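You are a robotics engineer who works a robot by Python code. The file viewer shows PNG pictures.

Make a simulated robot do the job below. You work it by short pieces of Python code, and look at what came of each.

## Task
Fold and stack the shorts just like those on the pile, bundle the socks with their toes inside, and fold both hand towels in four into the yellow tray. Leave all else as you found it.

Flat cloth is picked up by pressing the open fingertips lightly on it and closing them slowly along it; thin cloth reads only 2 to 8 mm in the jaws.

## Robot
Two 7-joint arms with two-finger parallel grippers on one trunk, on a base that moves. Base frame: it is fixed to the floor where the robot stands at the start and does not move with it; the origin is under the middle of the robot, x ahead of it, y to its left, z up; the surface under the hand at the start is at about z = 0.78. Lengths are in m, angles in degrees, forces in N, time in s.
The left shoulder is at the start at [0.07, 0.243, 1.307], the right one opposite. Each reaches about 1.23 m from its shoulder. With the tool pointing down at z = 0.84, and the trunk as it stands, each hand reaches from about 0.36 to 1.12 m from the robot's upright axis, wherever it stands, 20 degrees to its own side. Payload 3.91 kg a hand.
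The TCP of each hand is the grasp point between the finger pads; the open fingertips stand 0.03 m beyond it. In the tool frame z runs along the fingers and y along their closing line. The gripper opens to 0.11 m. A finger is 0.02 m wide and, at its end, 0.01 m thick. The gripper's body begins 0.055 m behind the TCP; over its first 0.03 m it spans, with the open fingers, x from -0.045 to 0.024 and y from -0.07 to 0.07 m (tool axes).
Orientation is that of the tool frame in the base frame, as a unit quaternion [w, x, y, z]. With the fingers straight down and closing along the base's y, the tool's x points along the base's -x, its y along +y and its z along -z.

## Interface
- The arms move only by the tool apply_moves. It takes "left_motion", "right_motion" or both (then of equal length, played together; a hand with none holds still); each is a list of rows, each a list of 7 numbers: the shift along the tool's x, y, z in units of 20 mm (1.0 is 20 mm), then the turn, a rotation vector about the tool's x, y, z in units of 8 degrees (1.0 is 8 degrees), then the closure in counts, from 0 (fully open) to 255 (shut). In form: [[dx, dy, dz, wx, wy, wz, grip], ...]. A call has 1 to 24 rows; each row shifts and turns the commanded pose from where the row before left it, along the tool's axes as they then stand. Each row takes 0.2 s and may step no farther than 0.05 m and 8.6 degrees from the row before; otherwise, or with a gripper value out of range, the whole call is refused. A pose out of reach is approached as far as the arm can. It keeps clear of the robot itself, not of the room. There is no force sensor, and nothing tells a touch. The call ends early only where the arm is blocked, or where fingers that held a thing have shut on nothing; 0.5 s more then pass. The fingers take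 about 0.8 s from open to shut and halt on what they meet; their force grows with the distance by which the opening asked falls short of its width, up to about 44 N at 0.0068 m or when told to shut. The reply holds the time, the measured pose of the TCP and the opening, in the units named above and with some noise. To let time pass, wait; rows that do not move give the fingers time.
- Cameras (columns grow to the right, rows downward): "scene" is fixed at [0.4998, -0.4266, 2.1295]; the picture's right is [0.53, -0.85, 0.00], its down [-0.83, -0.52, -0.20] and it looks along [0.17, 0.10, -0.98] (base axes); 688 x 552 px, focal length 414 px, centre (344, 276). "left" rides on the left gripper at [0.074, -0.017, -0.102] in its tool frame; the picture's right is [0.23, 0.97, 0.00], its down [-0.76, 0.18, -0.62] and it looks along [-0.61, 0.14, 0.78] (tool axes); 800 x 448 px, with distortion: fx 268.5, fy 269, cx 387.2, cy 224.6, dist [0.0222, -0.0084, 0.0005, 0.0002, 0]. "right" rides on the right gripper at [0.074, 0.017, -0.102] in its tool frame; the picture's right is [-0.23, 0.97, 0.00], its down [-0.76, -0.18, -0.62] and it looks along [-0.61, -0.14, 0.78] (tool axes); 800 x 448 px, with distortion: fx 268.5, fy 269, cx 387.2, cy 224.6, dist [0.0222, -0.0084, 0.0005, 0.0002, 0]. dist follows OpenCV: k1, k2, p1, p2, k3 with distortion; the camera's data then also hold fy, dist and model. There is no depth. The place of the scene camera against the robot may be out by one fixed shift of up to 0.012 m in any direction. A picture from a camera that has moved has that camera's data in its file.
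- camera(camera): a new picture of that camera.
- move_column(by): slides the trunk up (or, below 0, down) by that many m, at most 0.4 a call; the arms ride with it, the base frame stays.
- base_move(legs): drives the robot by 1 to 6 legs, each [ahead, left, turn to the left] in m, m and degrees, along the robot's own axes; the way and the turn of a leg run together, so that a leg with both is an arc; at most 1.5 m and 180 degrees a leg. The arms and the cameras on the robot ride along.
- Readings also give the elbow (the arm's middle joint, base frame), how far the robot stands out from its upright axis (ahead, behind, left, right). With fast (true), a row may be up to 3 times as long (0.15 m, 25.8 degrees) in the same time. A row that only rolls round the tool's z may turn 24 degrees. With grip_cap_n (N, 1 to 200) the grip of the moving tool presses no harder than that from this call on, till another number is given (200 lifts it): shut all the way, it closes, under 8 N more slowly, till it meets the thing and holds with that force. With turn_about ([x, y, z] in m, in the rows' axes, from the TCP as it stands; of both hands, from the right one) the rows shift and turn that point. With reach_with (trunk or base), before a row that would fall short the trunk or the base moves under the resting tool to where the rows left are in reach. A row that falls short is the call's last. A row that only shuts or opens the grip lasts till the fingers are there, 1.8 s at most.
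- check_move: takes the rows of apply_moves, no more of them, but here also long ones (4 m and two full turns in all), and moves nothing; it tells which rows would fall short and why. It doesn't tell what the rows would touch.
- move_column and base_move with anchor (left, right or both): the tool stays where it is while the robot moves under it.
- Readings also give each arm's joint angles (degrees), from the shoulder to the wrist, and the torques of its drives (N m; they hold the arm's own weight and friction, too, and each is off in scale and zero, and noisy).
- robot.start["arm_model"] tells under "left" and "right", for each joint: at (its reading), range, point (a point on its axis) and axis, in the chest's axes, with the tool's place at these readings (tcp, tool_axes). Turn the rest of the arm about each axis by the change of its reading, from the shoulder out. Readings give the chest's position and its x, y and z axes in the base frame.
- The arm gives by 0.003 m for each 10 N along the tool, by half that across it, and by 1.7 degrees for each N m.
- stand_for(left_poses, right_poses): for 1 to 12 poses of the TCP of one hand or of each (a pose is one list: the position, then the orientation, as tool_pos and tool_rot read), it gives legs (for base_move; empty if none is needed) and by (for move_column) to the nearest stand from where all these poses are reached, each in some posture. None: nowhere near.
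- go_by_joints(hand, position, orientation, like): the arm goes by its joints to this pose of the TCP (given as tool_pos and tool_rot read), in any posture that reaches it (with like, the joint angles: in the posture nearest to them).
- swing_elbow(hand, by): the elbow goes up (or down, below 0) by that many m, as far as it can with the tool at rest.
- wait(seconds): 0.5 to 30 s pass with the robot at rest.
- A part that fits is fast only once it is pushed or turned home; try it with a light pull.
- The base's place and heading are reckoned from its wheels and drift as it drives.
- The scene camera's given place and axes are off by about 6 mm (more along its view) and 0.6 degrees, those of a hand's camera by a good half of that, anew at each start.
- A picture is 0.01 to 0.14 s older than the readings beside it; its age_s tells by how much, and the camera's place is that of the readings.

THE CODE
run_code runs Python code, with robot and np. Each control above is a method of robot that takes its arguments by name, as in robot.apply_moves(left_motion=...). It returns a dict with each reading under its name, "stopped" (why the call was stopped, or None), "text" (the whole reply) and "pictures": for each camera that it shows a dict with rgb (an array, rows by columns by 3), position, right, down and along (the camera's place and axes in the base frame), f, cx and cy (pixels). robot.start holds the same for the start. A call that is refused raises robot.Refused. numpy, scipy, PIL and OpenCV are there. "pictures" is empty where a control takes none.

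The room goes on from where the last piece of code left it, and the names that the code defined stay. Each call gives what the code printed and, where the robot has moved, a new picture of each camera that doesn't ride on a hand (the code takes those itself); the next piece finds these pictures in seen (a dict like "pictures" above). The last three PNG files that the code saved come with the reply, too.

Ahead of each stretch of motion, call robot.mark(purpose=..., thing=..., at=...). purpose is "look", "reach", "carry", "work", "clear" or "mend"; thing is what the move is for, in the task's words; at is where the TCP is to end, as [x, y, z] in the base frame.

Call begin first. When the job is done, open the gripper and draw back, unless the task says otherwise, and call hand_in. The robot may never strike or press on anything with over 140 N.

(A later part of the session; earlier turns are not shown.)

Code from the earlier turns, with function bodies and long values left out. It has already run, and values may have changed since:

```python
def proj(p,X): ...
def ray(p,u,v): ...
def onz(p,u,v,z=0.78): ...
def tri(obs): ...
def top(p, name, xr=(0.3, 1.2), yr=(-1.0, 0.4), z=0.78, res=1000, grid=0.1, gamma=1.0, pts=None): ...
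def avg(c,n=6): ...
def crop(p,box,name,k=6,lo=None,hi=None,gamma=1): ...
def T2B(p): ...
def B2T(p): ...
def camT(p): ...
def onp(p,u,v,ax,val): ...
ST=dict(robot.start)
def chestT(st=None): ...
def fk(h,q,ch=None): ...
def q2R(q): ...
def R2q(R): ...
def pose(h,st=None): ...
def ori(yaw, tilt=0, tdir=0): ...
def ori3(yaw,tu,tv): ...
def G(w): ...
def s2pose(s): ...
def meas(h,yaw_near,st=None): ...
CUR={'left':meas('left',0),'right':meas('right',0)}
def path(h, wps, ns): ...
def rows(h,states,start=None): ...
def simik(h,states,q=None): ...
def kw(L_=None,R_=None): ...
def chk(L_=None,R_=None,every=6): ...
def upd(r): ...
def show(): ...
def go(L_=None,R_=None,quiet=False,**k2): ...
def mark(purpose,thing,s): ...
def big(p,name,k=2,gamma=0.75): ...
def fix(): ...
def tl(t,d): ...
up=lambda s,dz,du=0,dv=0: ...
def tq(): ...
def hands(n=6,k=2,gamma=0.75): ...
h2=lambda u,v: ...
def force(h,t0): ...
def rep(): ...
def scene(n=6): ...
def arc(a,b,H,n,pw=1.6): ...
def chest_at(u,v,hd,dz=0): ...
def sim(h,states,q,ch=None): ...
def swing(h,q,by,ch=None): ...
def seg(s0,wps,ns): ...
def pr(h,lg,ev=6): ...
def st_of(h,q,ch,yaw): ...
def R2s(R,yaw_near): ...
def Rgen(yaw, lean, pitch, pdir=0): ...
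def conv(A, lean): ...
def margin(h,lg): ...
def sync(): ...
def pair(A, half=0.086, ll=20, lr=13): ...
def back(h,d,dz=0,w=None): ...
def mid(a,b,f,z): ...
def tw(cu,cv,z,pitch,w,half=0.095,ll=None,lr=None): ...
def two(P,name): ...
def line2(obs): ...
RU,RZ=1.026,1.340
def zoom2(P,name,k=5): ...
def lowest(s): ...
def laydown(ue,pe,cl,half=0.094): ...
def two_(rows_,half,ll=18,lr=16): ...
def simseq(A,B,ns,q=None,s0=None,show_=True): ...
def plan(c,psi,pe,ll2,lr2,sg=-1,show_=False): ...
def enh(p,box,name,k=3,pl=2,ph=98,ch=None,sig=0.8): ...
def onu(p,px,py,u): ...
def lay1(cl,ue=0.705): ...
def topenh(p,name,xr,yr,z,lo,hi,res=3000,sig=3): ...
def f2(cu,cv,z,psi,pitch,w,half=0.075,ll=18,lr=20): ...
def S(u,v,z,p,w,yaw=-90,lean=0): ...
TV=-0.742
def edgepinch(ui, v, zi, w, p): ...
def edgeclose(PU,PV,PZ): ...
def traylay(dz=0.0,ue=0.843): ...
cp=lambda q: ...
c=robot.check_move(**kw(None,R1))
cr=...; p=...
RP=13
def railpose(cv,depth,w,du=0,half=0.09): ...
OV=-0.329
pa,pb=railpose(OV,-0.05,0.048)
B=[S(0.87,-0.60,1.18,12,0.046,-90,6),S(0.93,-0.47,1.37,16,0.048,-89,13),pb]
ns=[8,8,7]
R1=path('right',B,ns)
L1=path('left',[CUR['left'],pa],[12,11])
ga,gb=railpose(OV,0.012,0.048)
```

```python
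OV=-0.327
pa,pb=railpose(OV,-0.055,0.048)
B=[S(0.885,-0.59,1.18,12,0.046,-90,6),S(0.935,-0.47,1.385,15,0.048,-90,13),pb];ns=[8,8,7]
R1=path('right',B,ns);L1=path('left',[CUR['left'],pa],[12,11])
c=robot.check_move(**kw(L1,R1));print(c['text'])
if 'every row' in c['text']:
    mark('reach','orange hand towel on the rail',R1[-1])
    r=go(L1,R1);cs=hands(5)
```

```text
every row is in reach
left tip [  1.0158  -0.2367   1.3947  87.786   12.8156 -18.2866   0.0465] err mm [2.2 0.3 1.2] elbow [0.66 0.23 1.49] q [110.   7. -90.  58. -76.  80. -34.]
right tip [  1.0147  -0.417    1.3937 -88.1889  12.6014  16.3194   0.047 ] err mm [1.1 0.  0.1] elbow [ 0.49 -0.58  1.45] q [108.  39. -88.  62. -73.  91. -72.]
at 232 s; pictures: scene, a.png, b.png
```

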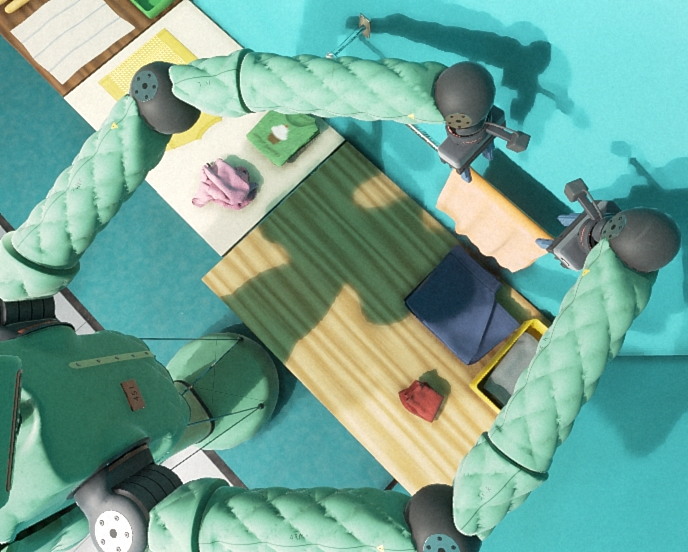

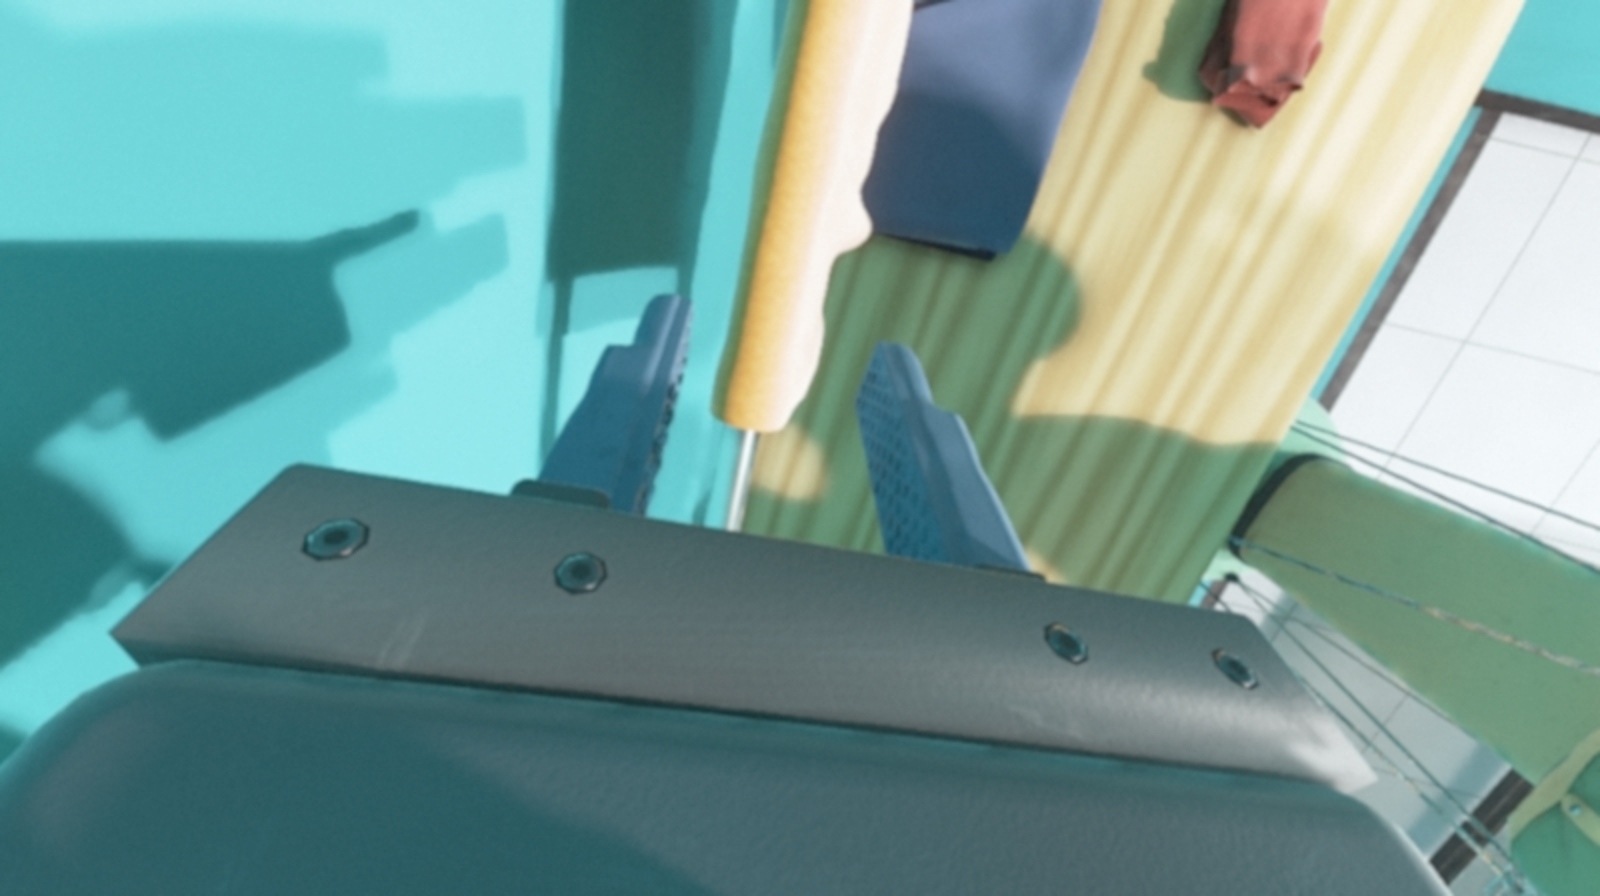

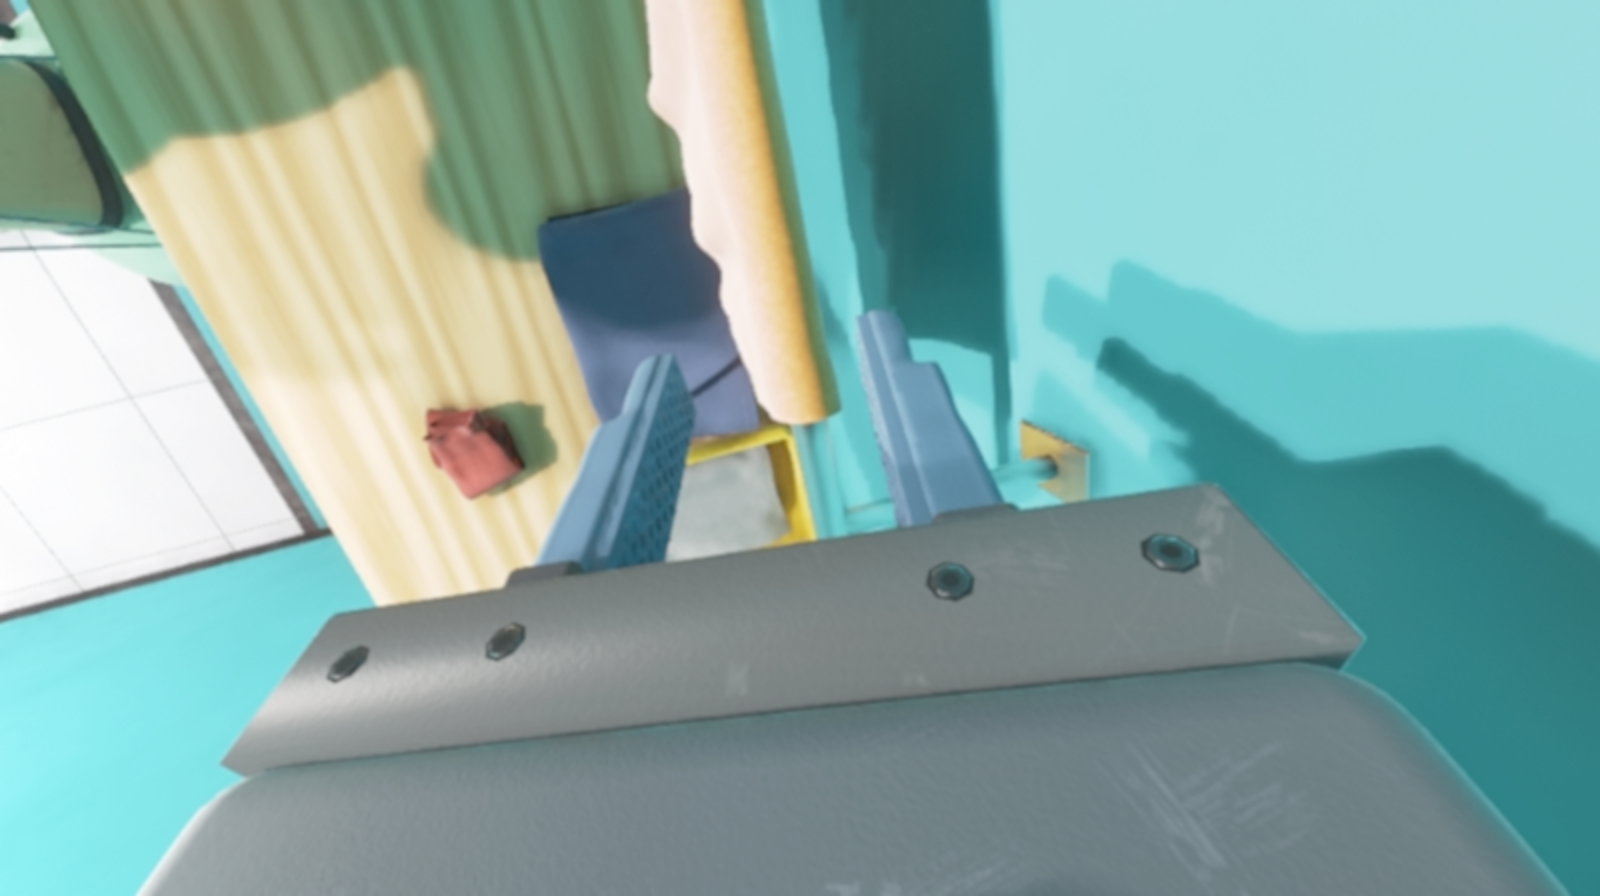

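```python
print('L rail',[onz(cs['left'],*h2(*q),1.34).round(4).tolist() for q in [(750,435),(736,520)]],'end',onz(cs['left'],*h2(750,430),1.351).round(3))
print('R rail',[onz(cs['right'],*h2(*q),1.34).round(4).tolist() for q in [(809,428),(830,525)]],'end',onz(cs['right'],*h2(806,422),1.351).round(3))
for h in cs:
    print(h,(proj(cs[h],np.array([[RU,CUR[h][1]+d,RZ] for d in(-0.06,0,0.06)]))*2).round())
```

```text
L rail [[1.0264, -0.1977, 1.34], [1.0247, -0.1593, 1.34]] end [ 1.025 -0.203  1.351]
R rail [[1.029, -0.4574, 1.34], [1.0291, -0.5031, 1.34]] end [ 1.027 -0.451  1.351]
left [[809. 162.]
 [771. 338.]
 [741. 481.]]
right [[811. 473.]
 [780. 330.]
 [741. 152.]]
at 232 s; pictures: none, as the robot has not moved
```

```python
ga,gb=railpose(OV,0.012,0.046);ga[0]-=0.0005;gb[0]+=0.001
ma,mb=railpose(OV,-0.01,0.048)
mark('reach','orange hand towel on the rail',gb)
L1=path('left',[ma,ga],[4,4]);R1=path('right',[mb,gb],[4,4])
ca=ga.copy();ca[6]=0;cb=gb.copy();cb[6]=0
r=go(np.vstack([L1,ca]),np.vstack([R1,cb]),grip_cap_n=9)
wl,wr=ST['left_gripper_width'],ST['right_gripper_width'];print(wl,wr)
cs=hands(3)
```

```text
left tip [  1.0312  -0.2375   1.3305  87.786   12.8156 -18.2866   0.021 ] err mm [ 3.  -0.5  2.2] elbow [0.68 0.24 1.46] q [107.   8. -92.  60. -78.  76. -34.]
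right tip [  1.0322  -0.4163   1.3283 -88.2784  12.7129  16.2489   0.0216] err mm [2.5 0.7 0. ] elbow [ 0.5  -0.59  1.42] q [104.  40. -88.  63. -74.  87. -73.]
0.021 0.0216
at 237 s; pictures: scene, a.png, b.png
```

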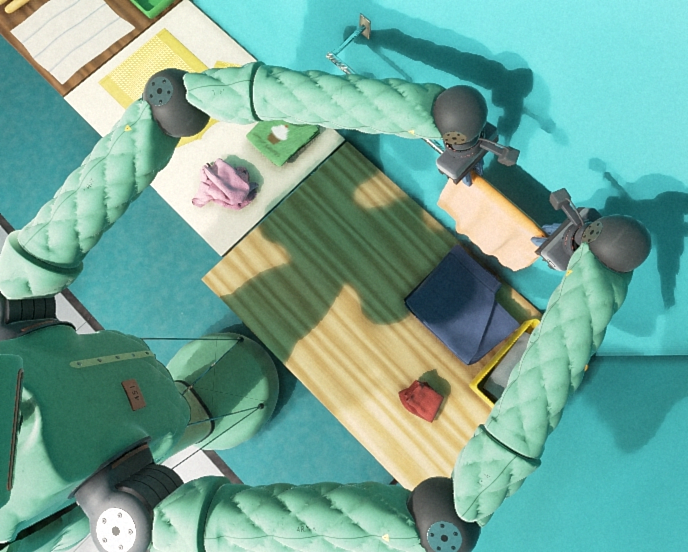

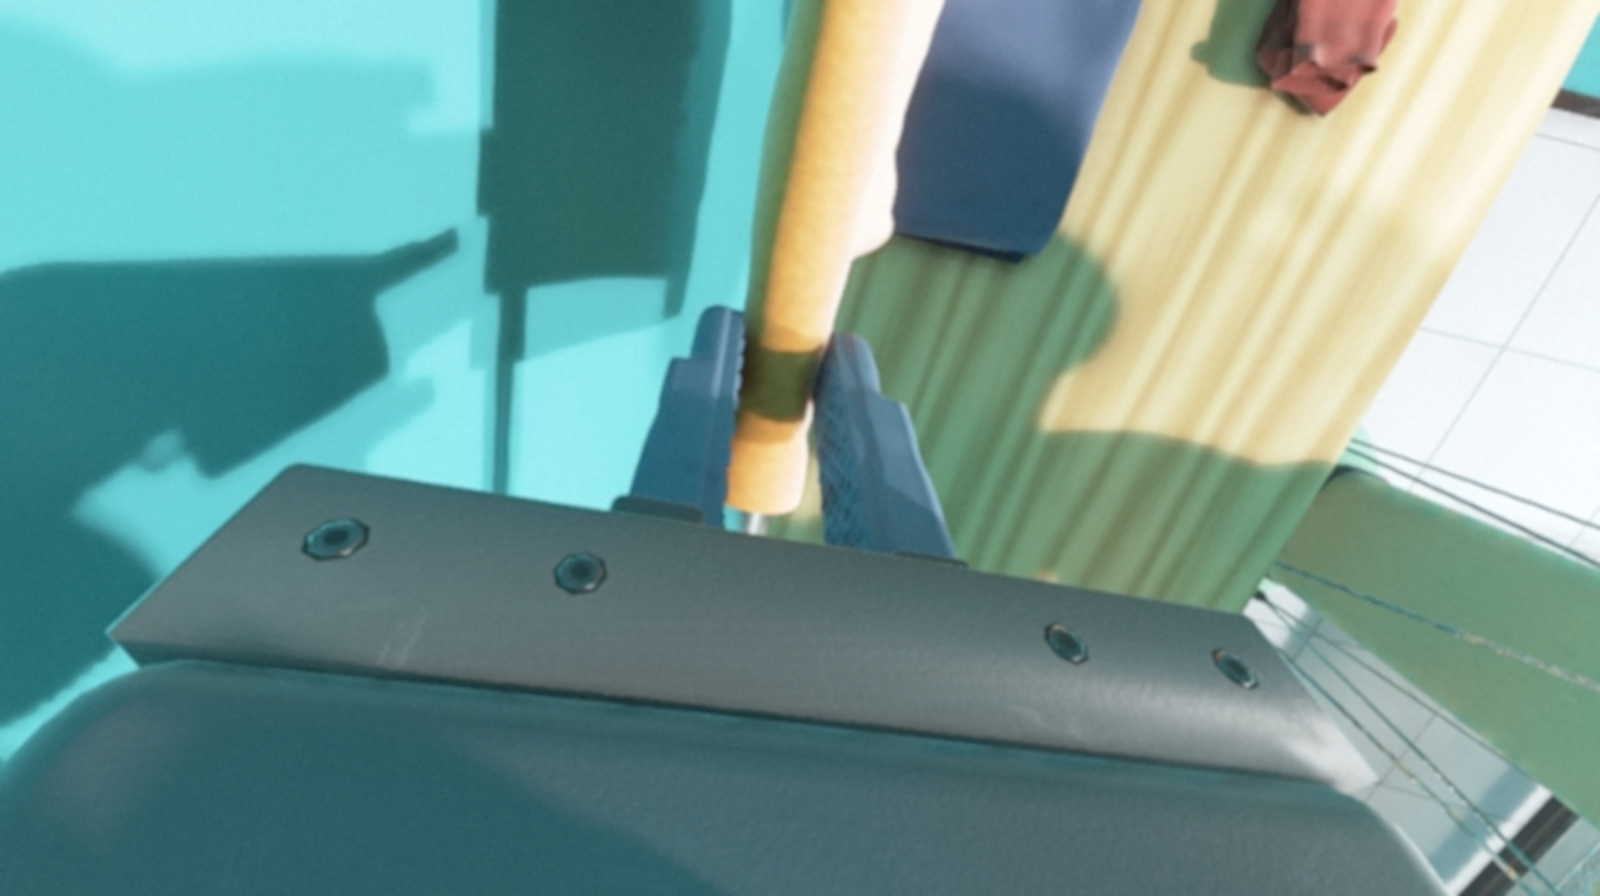

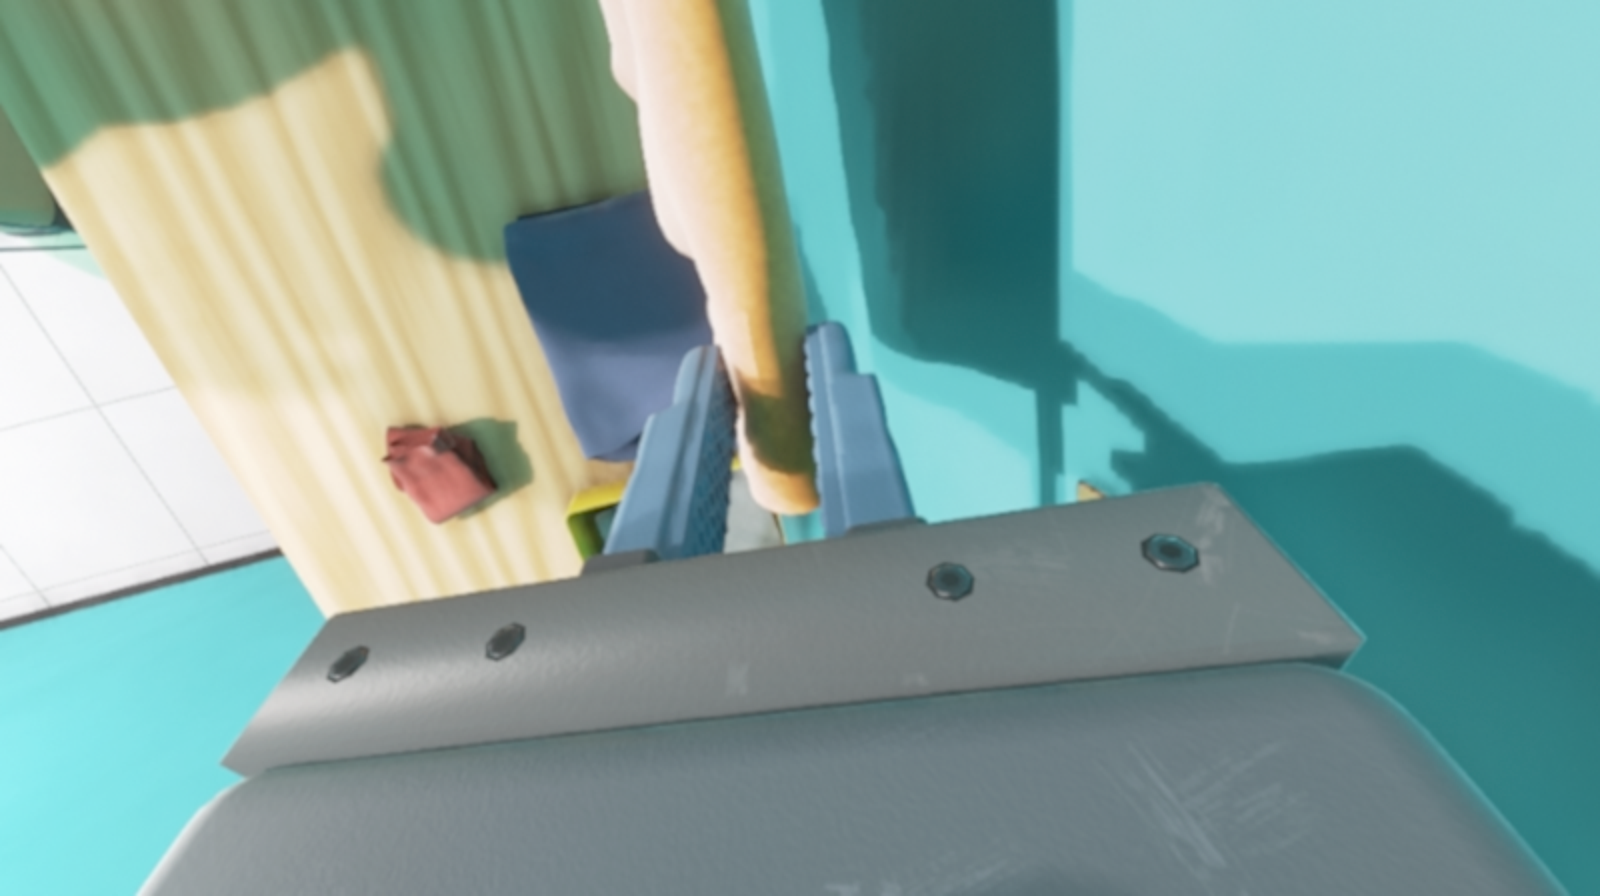

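```python
ds=np.r_[np.linspace(0.012,0.002,4)[1:],np.linspace(0.002,-0.018,14)[1:]]
P=[railpose(OV,d,0.0,du=0.001) for d in ds]
L1=np.array([q[0] for q in P]);R1=np.array([q[1] for q in P]);L1[:,0]-=0.001;R1[:,0]+=0.001;L1[:,2]-=np.linspace(0,0.001,len(L1))
mark('work','draw the orange hand towel off the rail',R1[-1])
r=go(L1,R1);cs=hands(3)
```

```text
left tip [  1.0226  -0.2382   1.3587  87.8783  12.5744 -18.2094   0.0062] err mm [ 0.7 -1.2  2.2] elbow [0.67 0.24 1.48] q [108.   8. -91.  59. -77.  78. -34.]
right tip [  1.0237  -0.4182   1.3581 -88.1889  12.6441  15.9998   0.0056] err mm [-0.3 -1.2  0.5] elbow [ 0.49 -0.58  1.43] q [106.  39. -88.  62. -73.  89. -73.]
at 242 s; pictures: scene, a.png, b.png
```

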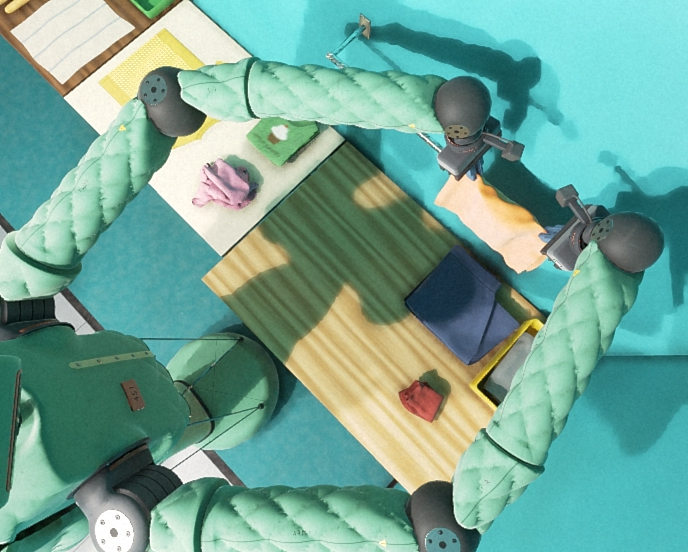

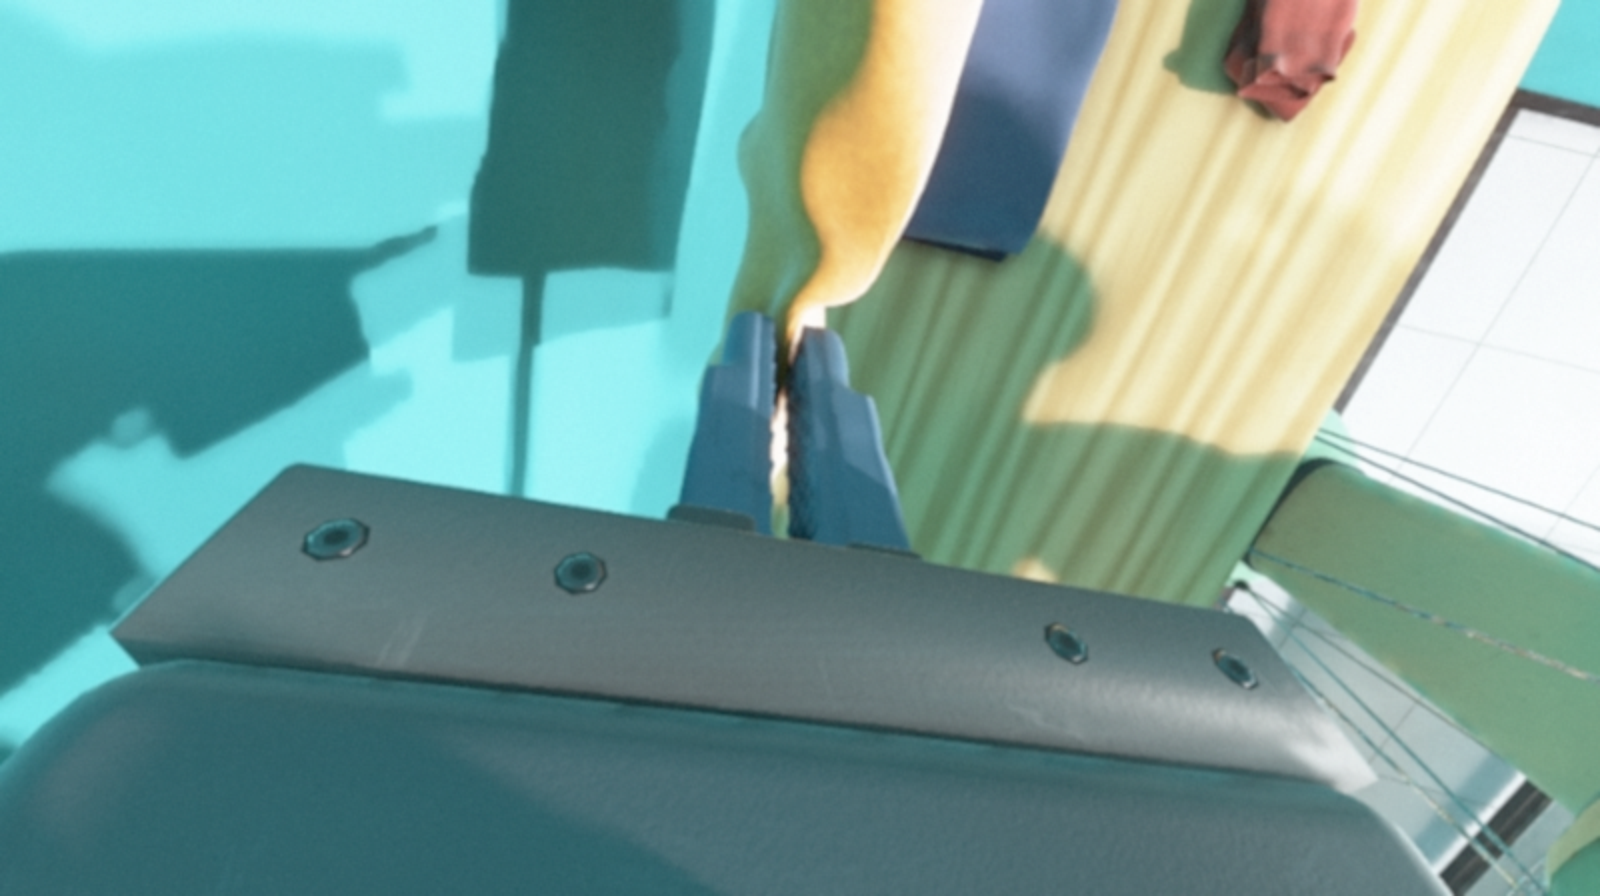

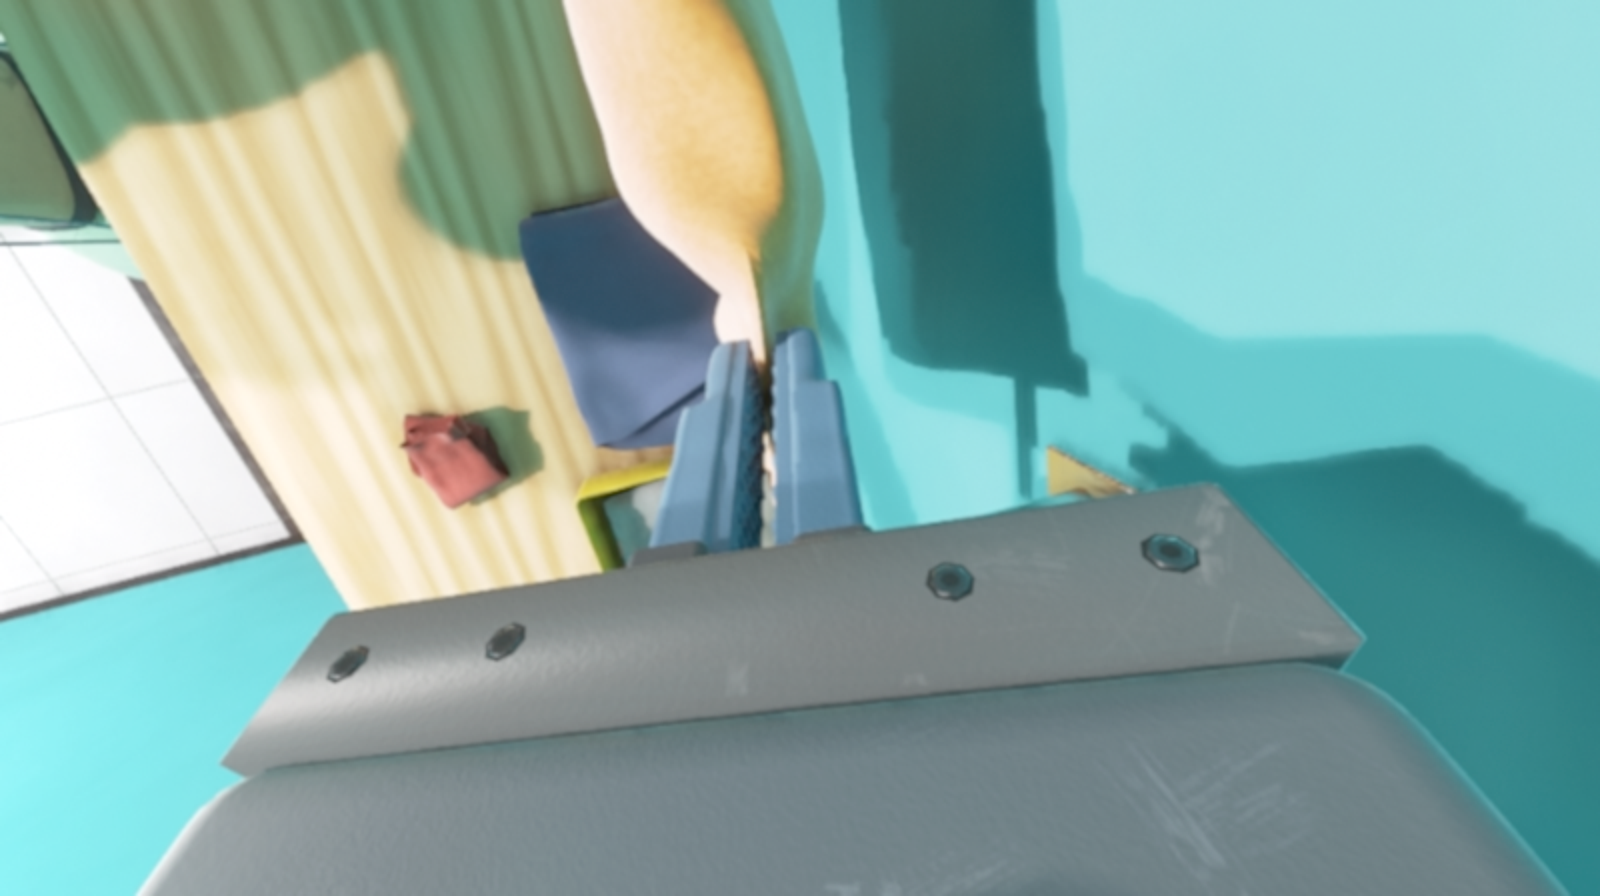

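```python
cl=-0.10
W=[tw(1.016,OV,1.38,15,0,0.09),tw(0.98,OV,1.44,25,0,0.092),tw(0.915,OV+0.005,1.485,34,0,0.094),tw(0.85,OV+0.04,1.44,32,0,0.094),tw(0.86,-0.19,1.26,24,0,0.094),tw(0.93,-0.115,1.10,21,0,0.094),tw(1.02,cl,1.045,20,0,0.094)]
ns=[2,2,3,3,5,5,4]
L1=path('left',[w[0] for w in W],ns);R1=path('right',[w[1] for w in W],ns)
chk(L1,R1,0)
Wl,nl=lay1(cl)
W3=[tw(0.672,cl,0.801,25,0.032,0.094),f2(0.735,cl,0.875,48,8,0.055,0.088,17,19),f2(0.797,cl,0.79,0,0,0.062),f2(0.797,-0.15,0.92,0,0,0),f2(0.797,0.01,0.806,0,24,0)]
AW=W+Wl+W3
o=simseq([w[0] for w in AW],[w[1] for w in AW],ns+nl+[6,10,10,10,12])
```

```text
left_motion 24 max step 0.04560696147006004 5.536566186478842
right_motion 24 max step 0.045605773073451025 5.536597494444826
every row is in reach
   left margin [49. 29. 27. 21.  8. 36. 30.] elbow zmin 1.17 vmin 0.23 err 0.000 maxdq 12
       [ 1.02 -0.24  1.38 87.61] [109.   7. -91.  58. -78.  78. -34.] [0.68 0.23 1.48] 0.0
       [ 0.98 -0.24  1.44 85.98] [114.  10. -92.  68. -83.  74. -27.] [0.66 0.26 1.52] 0.0
       [ 0.92 -0.23  1.48 84.46] [120.  14. -93.  82. -89.  71. -18.] [0.64 0.3  1.57] 0.0
       [ 0.85 -0.19  1.44 84.8 ] [120.  20. -94.  95. -90.  71. -10.] [0.63 0.36 1.56] 0.0
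       [ 0.86 -0.1   1.26 86.14] [111.  31. -99. 106. -94.  65. -10.] [0.64 0.45 1.47] 0.0
       [ 0.93 -0.02  1.1  86.64] [ 100.   36. -105.  101.  -98.   56.  -19.] [0.65 0.49 1.38] 0.0
       [ 1.02 -0.01  1.04 86.8 ] [  95.   32. -105.   86.  -94.   53.  -31.] [0.66 0.46 1.34] 0.0
       [ 1.   -0.01  1.   86.64] [  93.   33. -107.   90.  -99.   50.  -26.] [0.66 0.47 1.32] 0.0
       [ 0.94 -0.01  0.97 86.47] [  93.   36. -109.   98. -107.   49.  -16.] [0.65 0.49 1.31] 0.0
       [ 0.87 -0.01  0.94 86.14] [  91.   38. -110.  108. -120.   49.   -5.] [0.64 0.51 1.3 ] 0.0
       [ 0.8  -0.01  0.88 85.81] [  86.   39. -112.  115. -134.   52.    6.] [0.63 0.52 1.26] 0.0
       [ 0.74 -0.01  0.83 85.39] [  79.   39. -113.  119. -148.   55.   14.] [0.63 0.52 1.21] 0.0
       [ 0.7  -0.01  0.8  85.14] [  75.   39. -114.  121. -156.   58.   18.] [0.62 0.52 1.17] 0.0
       [ 0.67 -0.01  0.8  85.98] [  75.   39. -114.  123. -151.   58.   18.] [0.62 0.53 1.18] 0.0
       [ 0.79 -0.03  0.88 46.8 ] [  92.   31. -117.  100.  -81.   49.  -65.] [0.67 0.46 1.3 ] 0.0
       [ 0.87 -0.1   0.79 -0.  ] [  82.   12. -114.   67.  -71.   73. -124.] [0.7  0.28 1.22] 0.0
       [ 0.87 -0.15  0.92 -0.  ] [  90.   10. -110.   70.  -67.   79. -119.] [0.71 0.26 1.29] 0.0
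       [ 0.87  0.01  0.81 -3.86] [  78.   32. -104.   79.  -65.   62. -142.] [0.65 0.46 1.19] 0.0
   right margin [57. 40. 41. 19. 17. 11. 92.] elbow zmin 1.07 vmin -0.70 err 0.000 maxdq 7
       [  1.02  -0.42   1.38 -87.88] [107.  40. -88.  62. -73.  88. -73.] [ 0.5  -0.59  1.43] 0.0
       [  0.98  -0.42   1.44 -86.43] [110.  46. -86.  73. -76.  82. -70.] [ 0.45 -0.63  1.45] 0.0
       [  0.92  -0.42   1.48 -85.08] [113.  54. -84.  86. -79.  78. -65.] [ 0.39 -0.67  1.44] 0.0
       [  0.85  -0.38   1.44 -85.38] [112.  59. -85.  99. -80.  77. -57.] [ 0.35 -0.7   1.43] 0.0
       [  0.86  -0.28   1.26 -86.58] [103.  54. -91. 106. -85.  69. -47.] [ 0.4  -0.68  1.38] 0.0
       [  0.93  -0.21   1.1  -87.02] [ 94.  43. -96.  97. -92.  60. -44.] [ 0.49 -0.61  1.33] 0.0
       [  1.02  -0.19   1.04 -87.16] [ 90.  35. -96.  81. -90.  58. -52.] [ 0.55 -0.55  1.3 ] 0.0
       [  1.    -0.19   1.   -87.02] [ 88.  37. -98.  86. -94.  55. -49.] [ 0.53 -0.56  1.28] 0.0
       [  0.94  -0.19   0.97 -86.87] [  87.   41. -100.   94. -100.   52.  -42.] [ 0.51 -0.59  1.27] 0.0
       [  0.87  -0.19   0.94 -86.58] [  85.   46. -102.  105. -110.   49.  -33.] [ 0.47 -0.63  1.26] 0.0
       [  0.8   -0.19   0.88 -86.28] [  80.   49. -104.  113. -123.   47.  -24.] [ 0.44 -0.65  1.23] 0.0
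       [  0.74  -0.19   0.83 -85.91] [  74.   52. -105.  117. -137.   46.  -16.] [ 0.41 -0.66  1.19] 0.0
       [  0.7   -0.19   0.8  -85.69] [  69.   53. -105.  120. -147.   46.  -11.] [ 0.39 -0.67  1.17] 0.0
       [  0.67  -0.19   0.8  -86.43] [  70.   54. -106.  123. -141.   48.  -13.] [ 0.39 -0.68  1.18] 0.0
       [   0.68   -0.17    0.88 -130.66] [  71.   50.  -96.  125. -129.   67.   27.] [ 0.42 -0.65  1.18] 0.0
       [   0.72   -0.1     0.79 -180.  ] [  59.   37.  -90.  114. -140.   78.   76.] [ 0.47 -0.56  1.07] 0.0
       [   0.72   -0.15    0.92 -180.  ] [  67.   44.  -85.  122. -129.   83.   73.] [ 0.46 -0.61  1.14] 0.0
       [   0.72    0.01    0.81 -175.71] [  65.   17.  -98.  105. -140.  104.   80.] [ 0.57 -0.39  1.08] 0.0
at 242 s; pictures: scene
```

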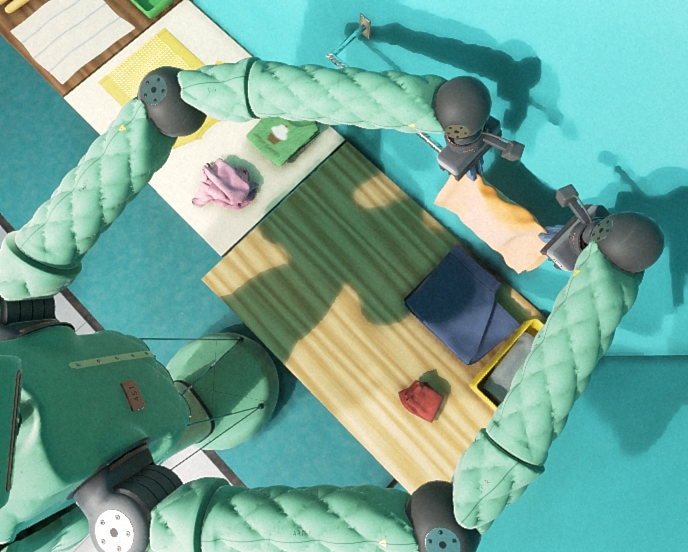

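```python
mark('carry','orange hand towel, halved, to the table',R1[-1])
r=go(L1,R1,grip_cap_n=200);cs=hands(4);p=scene(8);crop(p,(340,160,480,300),'c.png',6,gamma=0.8)
```

```text
left tip [  1.0232  -0.0084   1.0456  86.741   19.5764 -18.5628   0.0062] err mm [ 3.2 -2.4  0.6] elbow [0.66 0.47 1.34] q [  96.   33. -104.   87.  -94.   53.  -30.]
right tip [  1.0207  -0.1943   1.0444 -86.9545  19.6364  16.5646   0.0045] err mm [ 0.7 -0.3 -0.6] elbow [ 0.54 -0.56  1.3 ] q [ 90.  35. -96.  83. -90.  58. -51.]
at 250 s; pictures: scene, a.png, b.png, c.png
```

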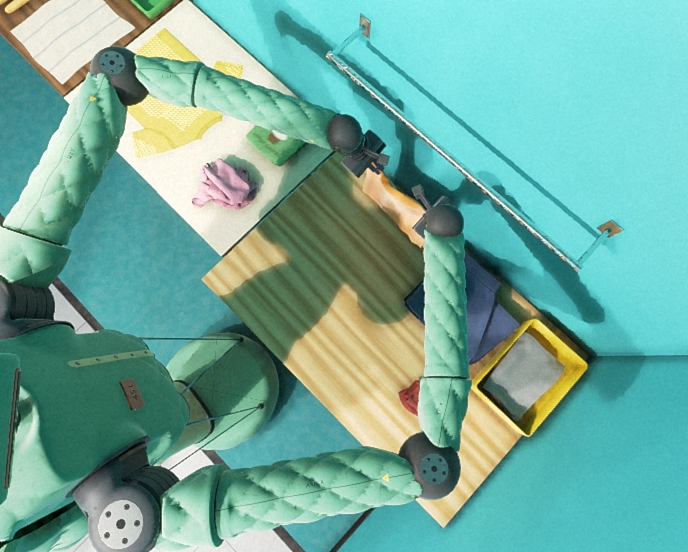

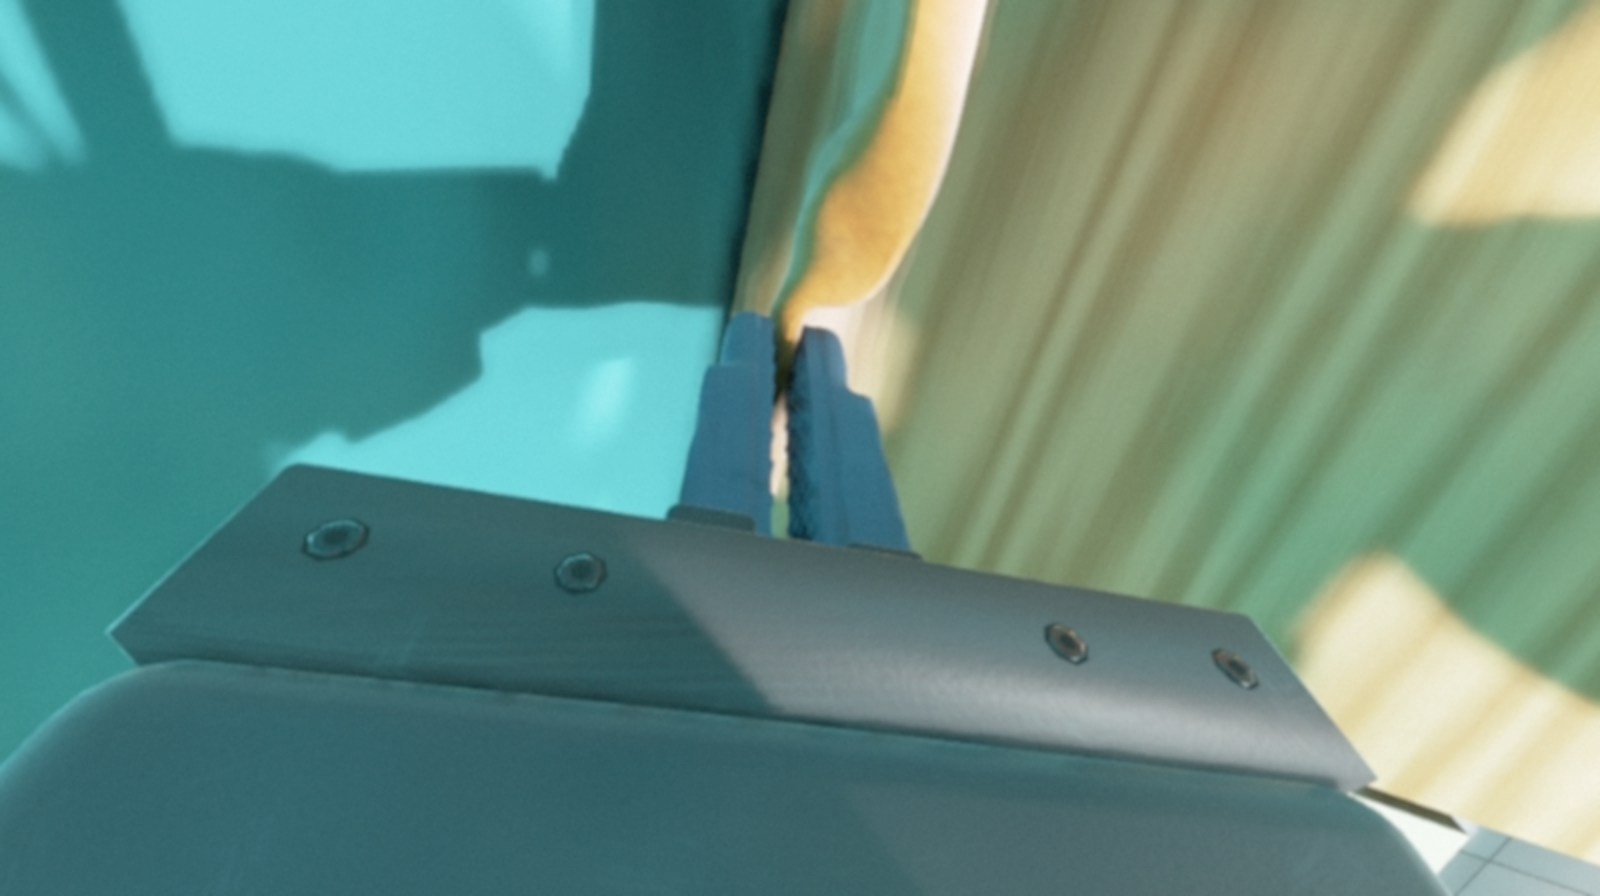

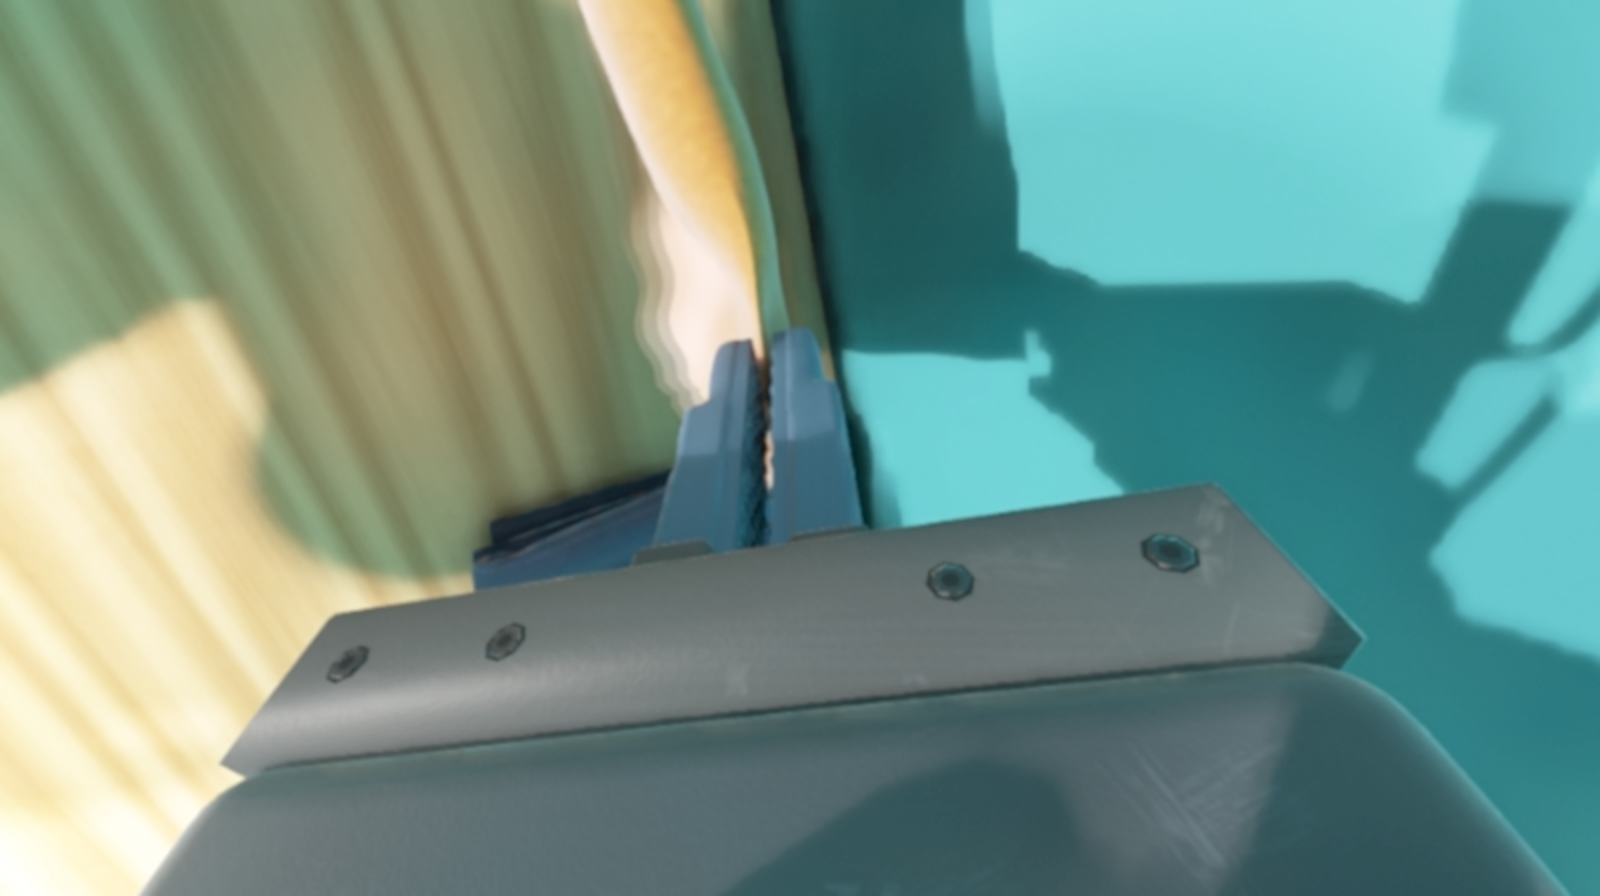

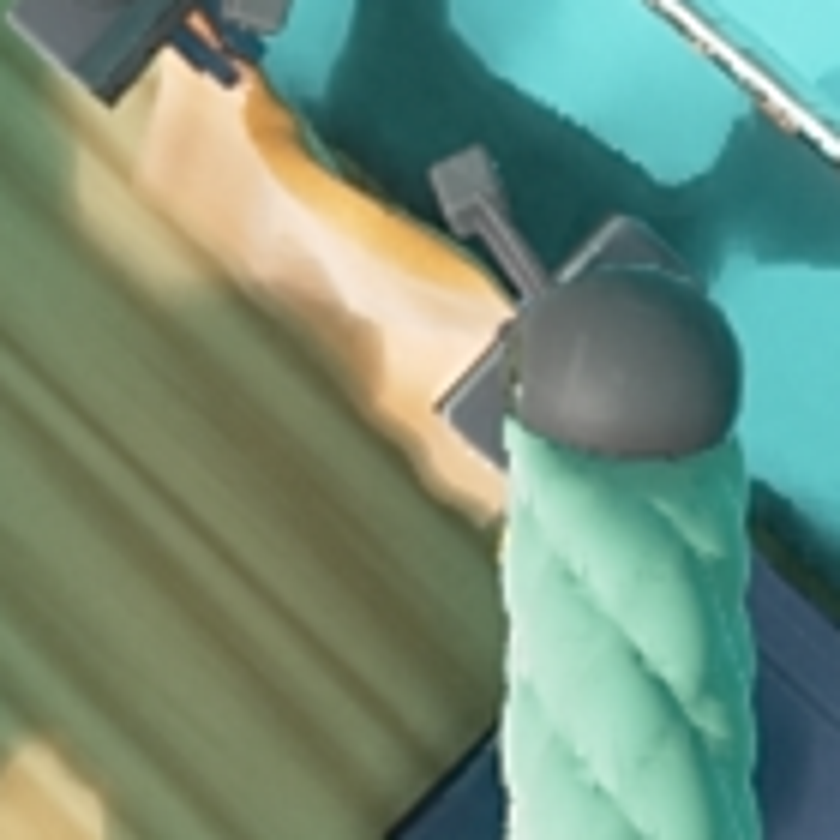

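```python
W,ns=lay1(cl)
L1=path('left',[w[0] for w in W],ns);R1=path('right',[w[1] for w in W],ns)
c=robot.check_move(**kw(L1,R1));print(c['text'])
if 'every row' in c['text']:
    mark('carry','orange hand towel, halved, laid on the table',L1[-1])
    r=go(L1,R1)
    cs=hands(8);p=scene(10)
    top(p,'c.png',(0.6,1.05),(-0.32,0.1),0.785,2000,0.05,0.7)
```

```text
every row is in reach
left tip [  0.7074  -0.0088   0.7996  85.4114  29.2103 -18.7606   0.0062] err mm [ 2.4 -2.8  0.6] elbow [0.61 0.52 1.18] q [  75.   39. -113.  121. -156.   58.   18.]
right tip [  0.7036  -0.194    0.8005 -85.6758  28.9525  16.8291   0.0045] err mm [-1.4  0.   1.5] elbow [ 0.38 -0.67  1.17] q [  69.   54. -104.  121. -146.   46.  -12.]
at 258 s; pictures: scene, a.png, b.png, c.png
```

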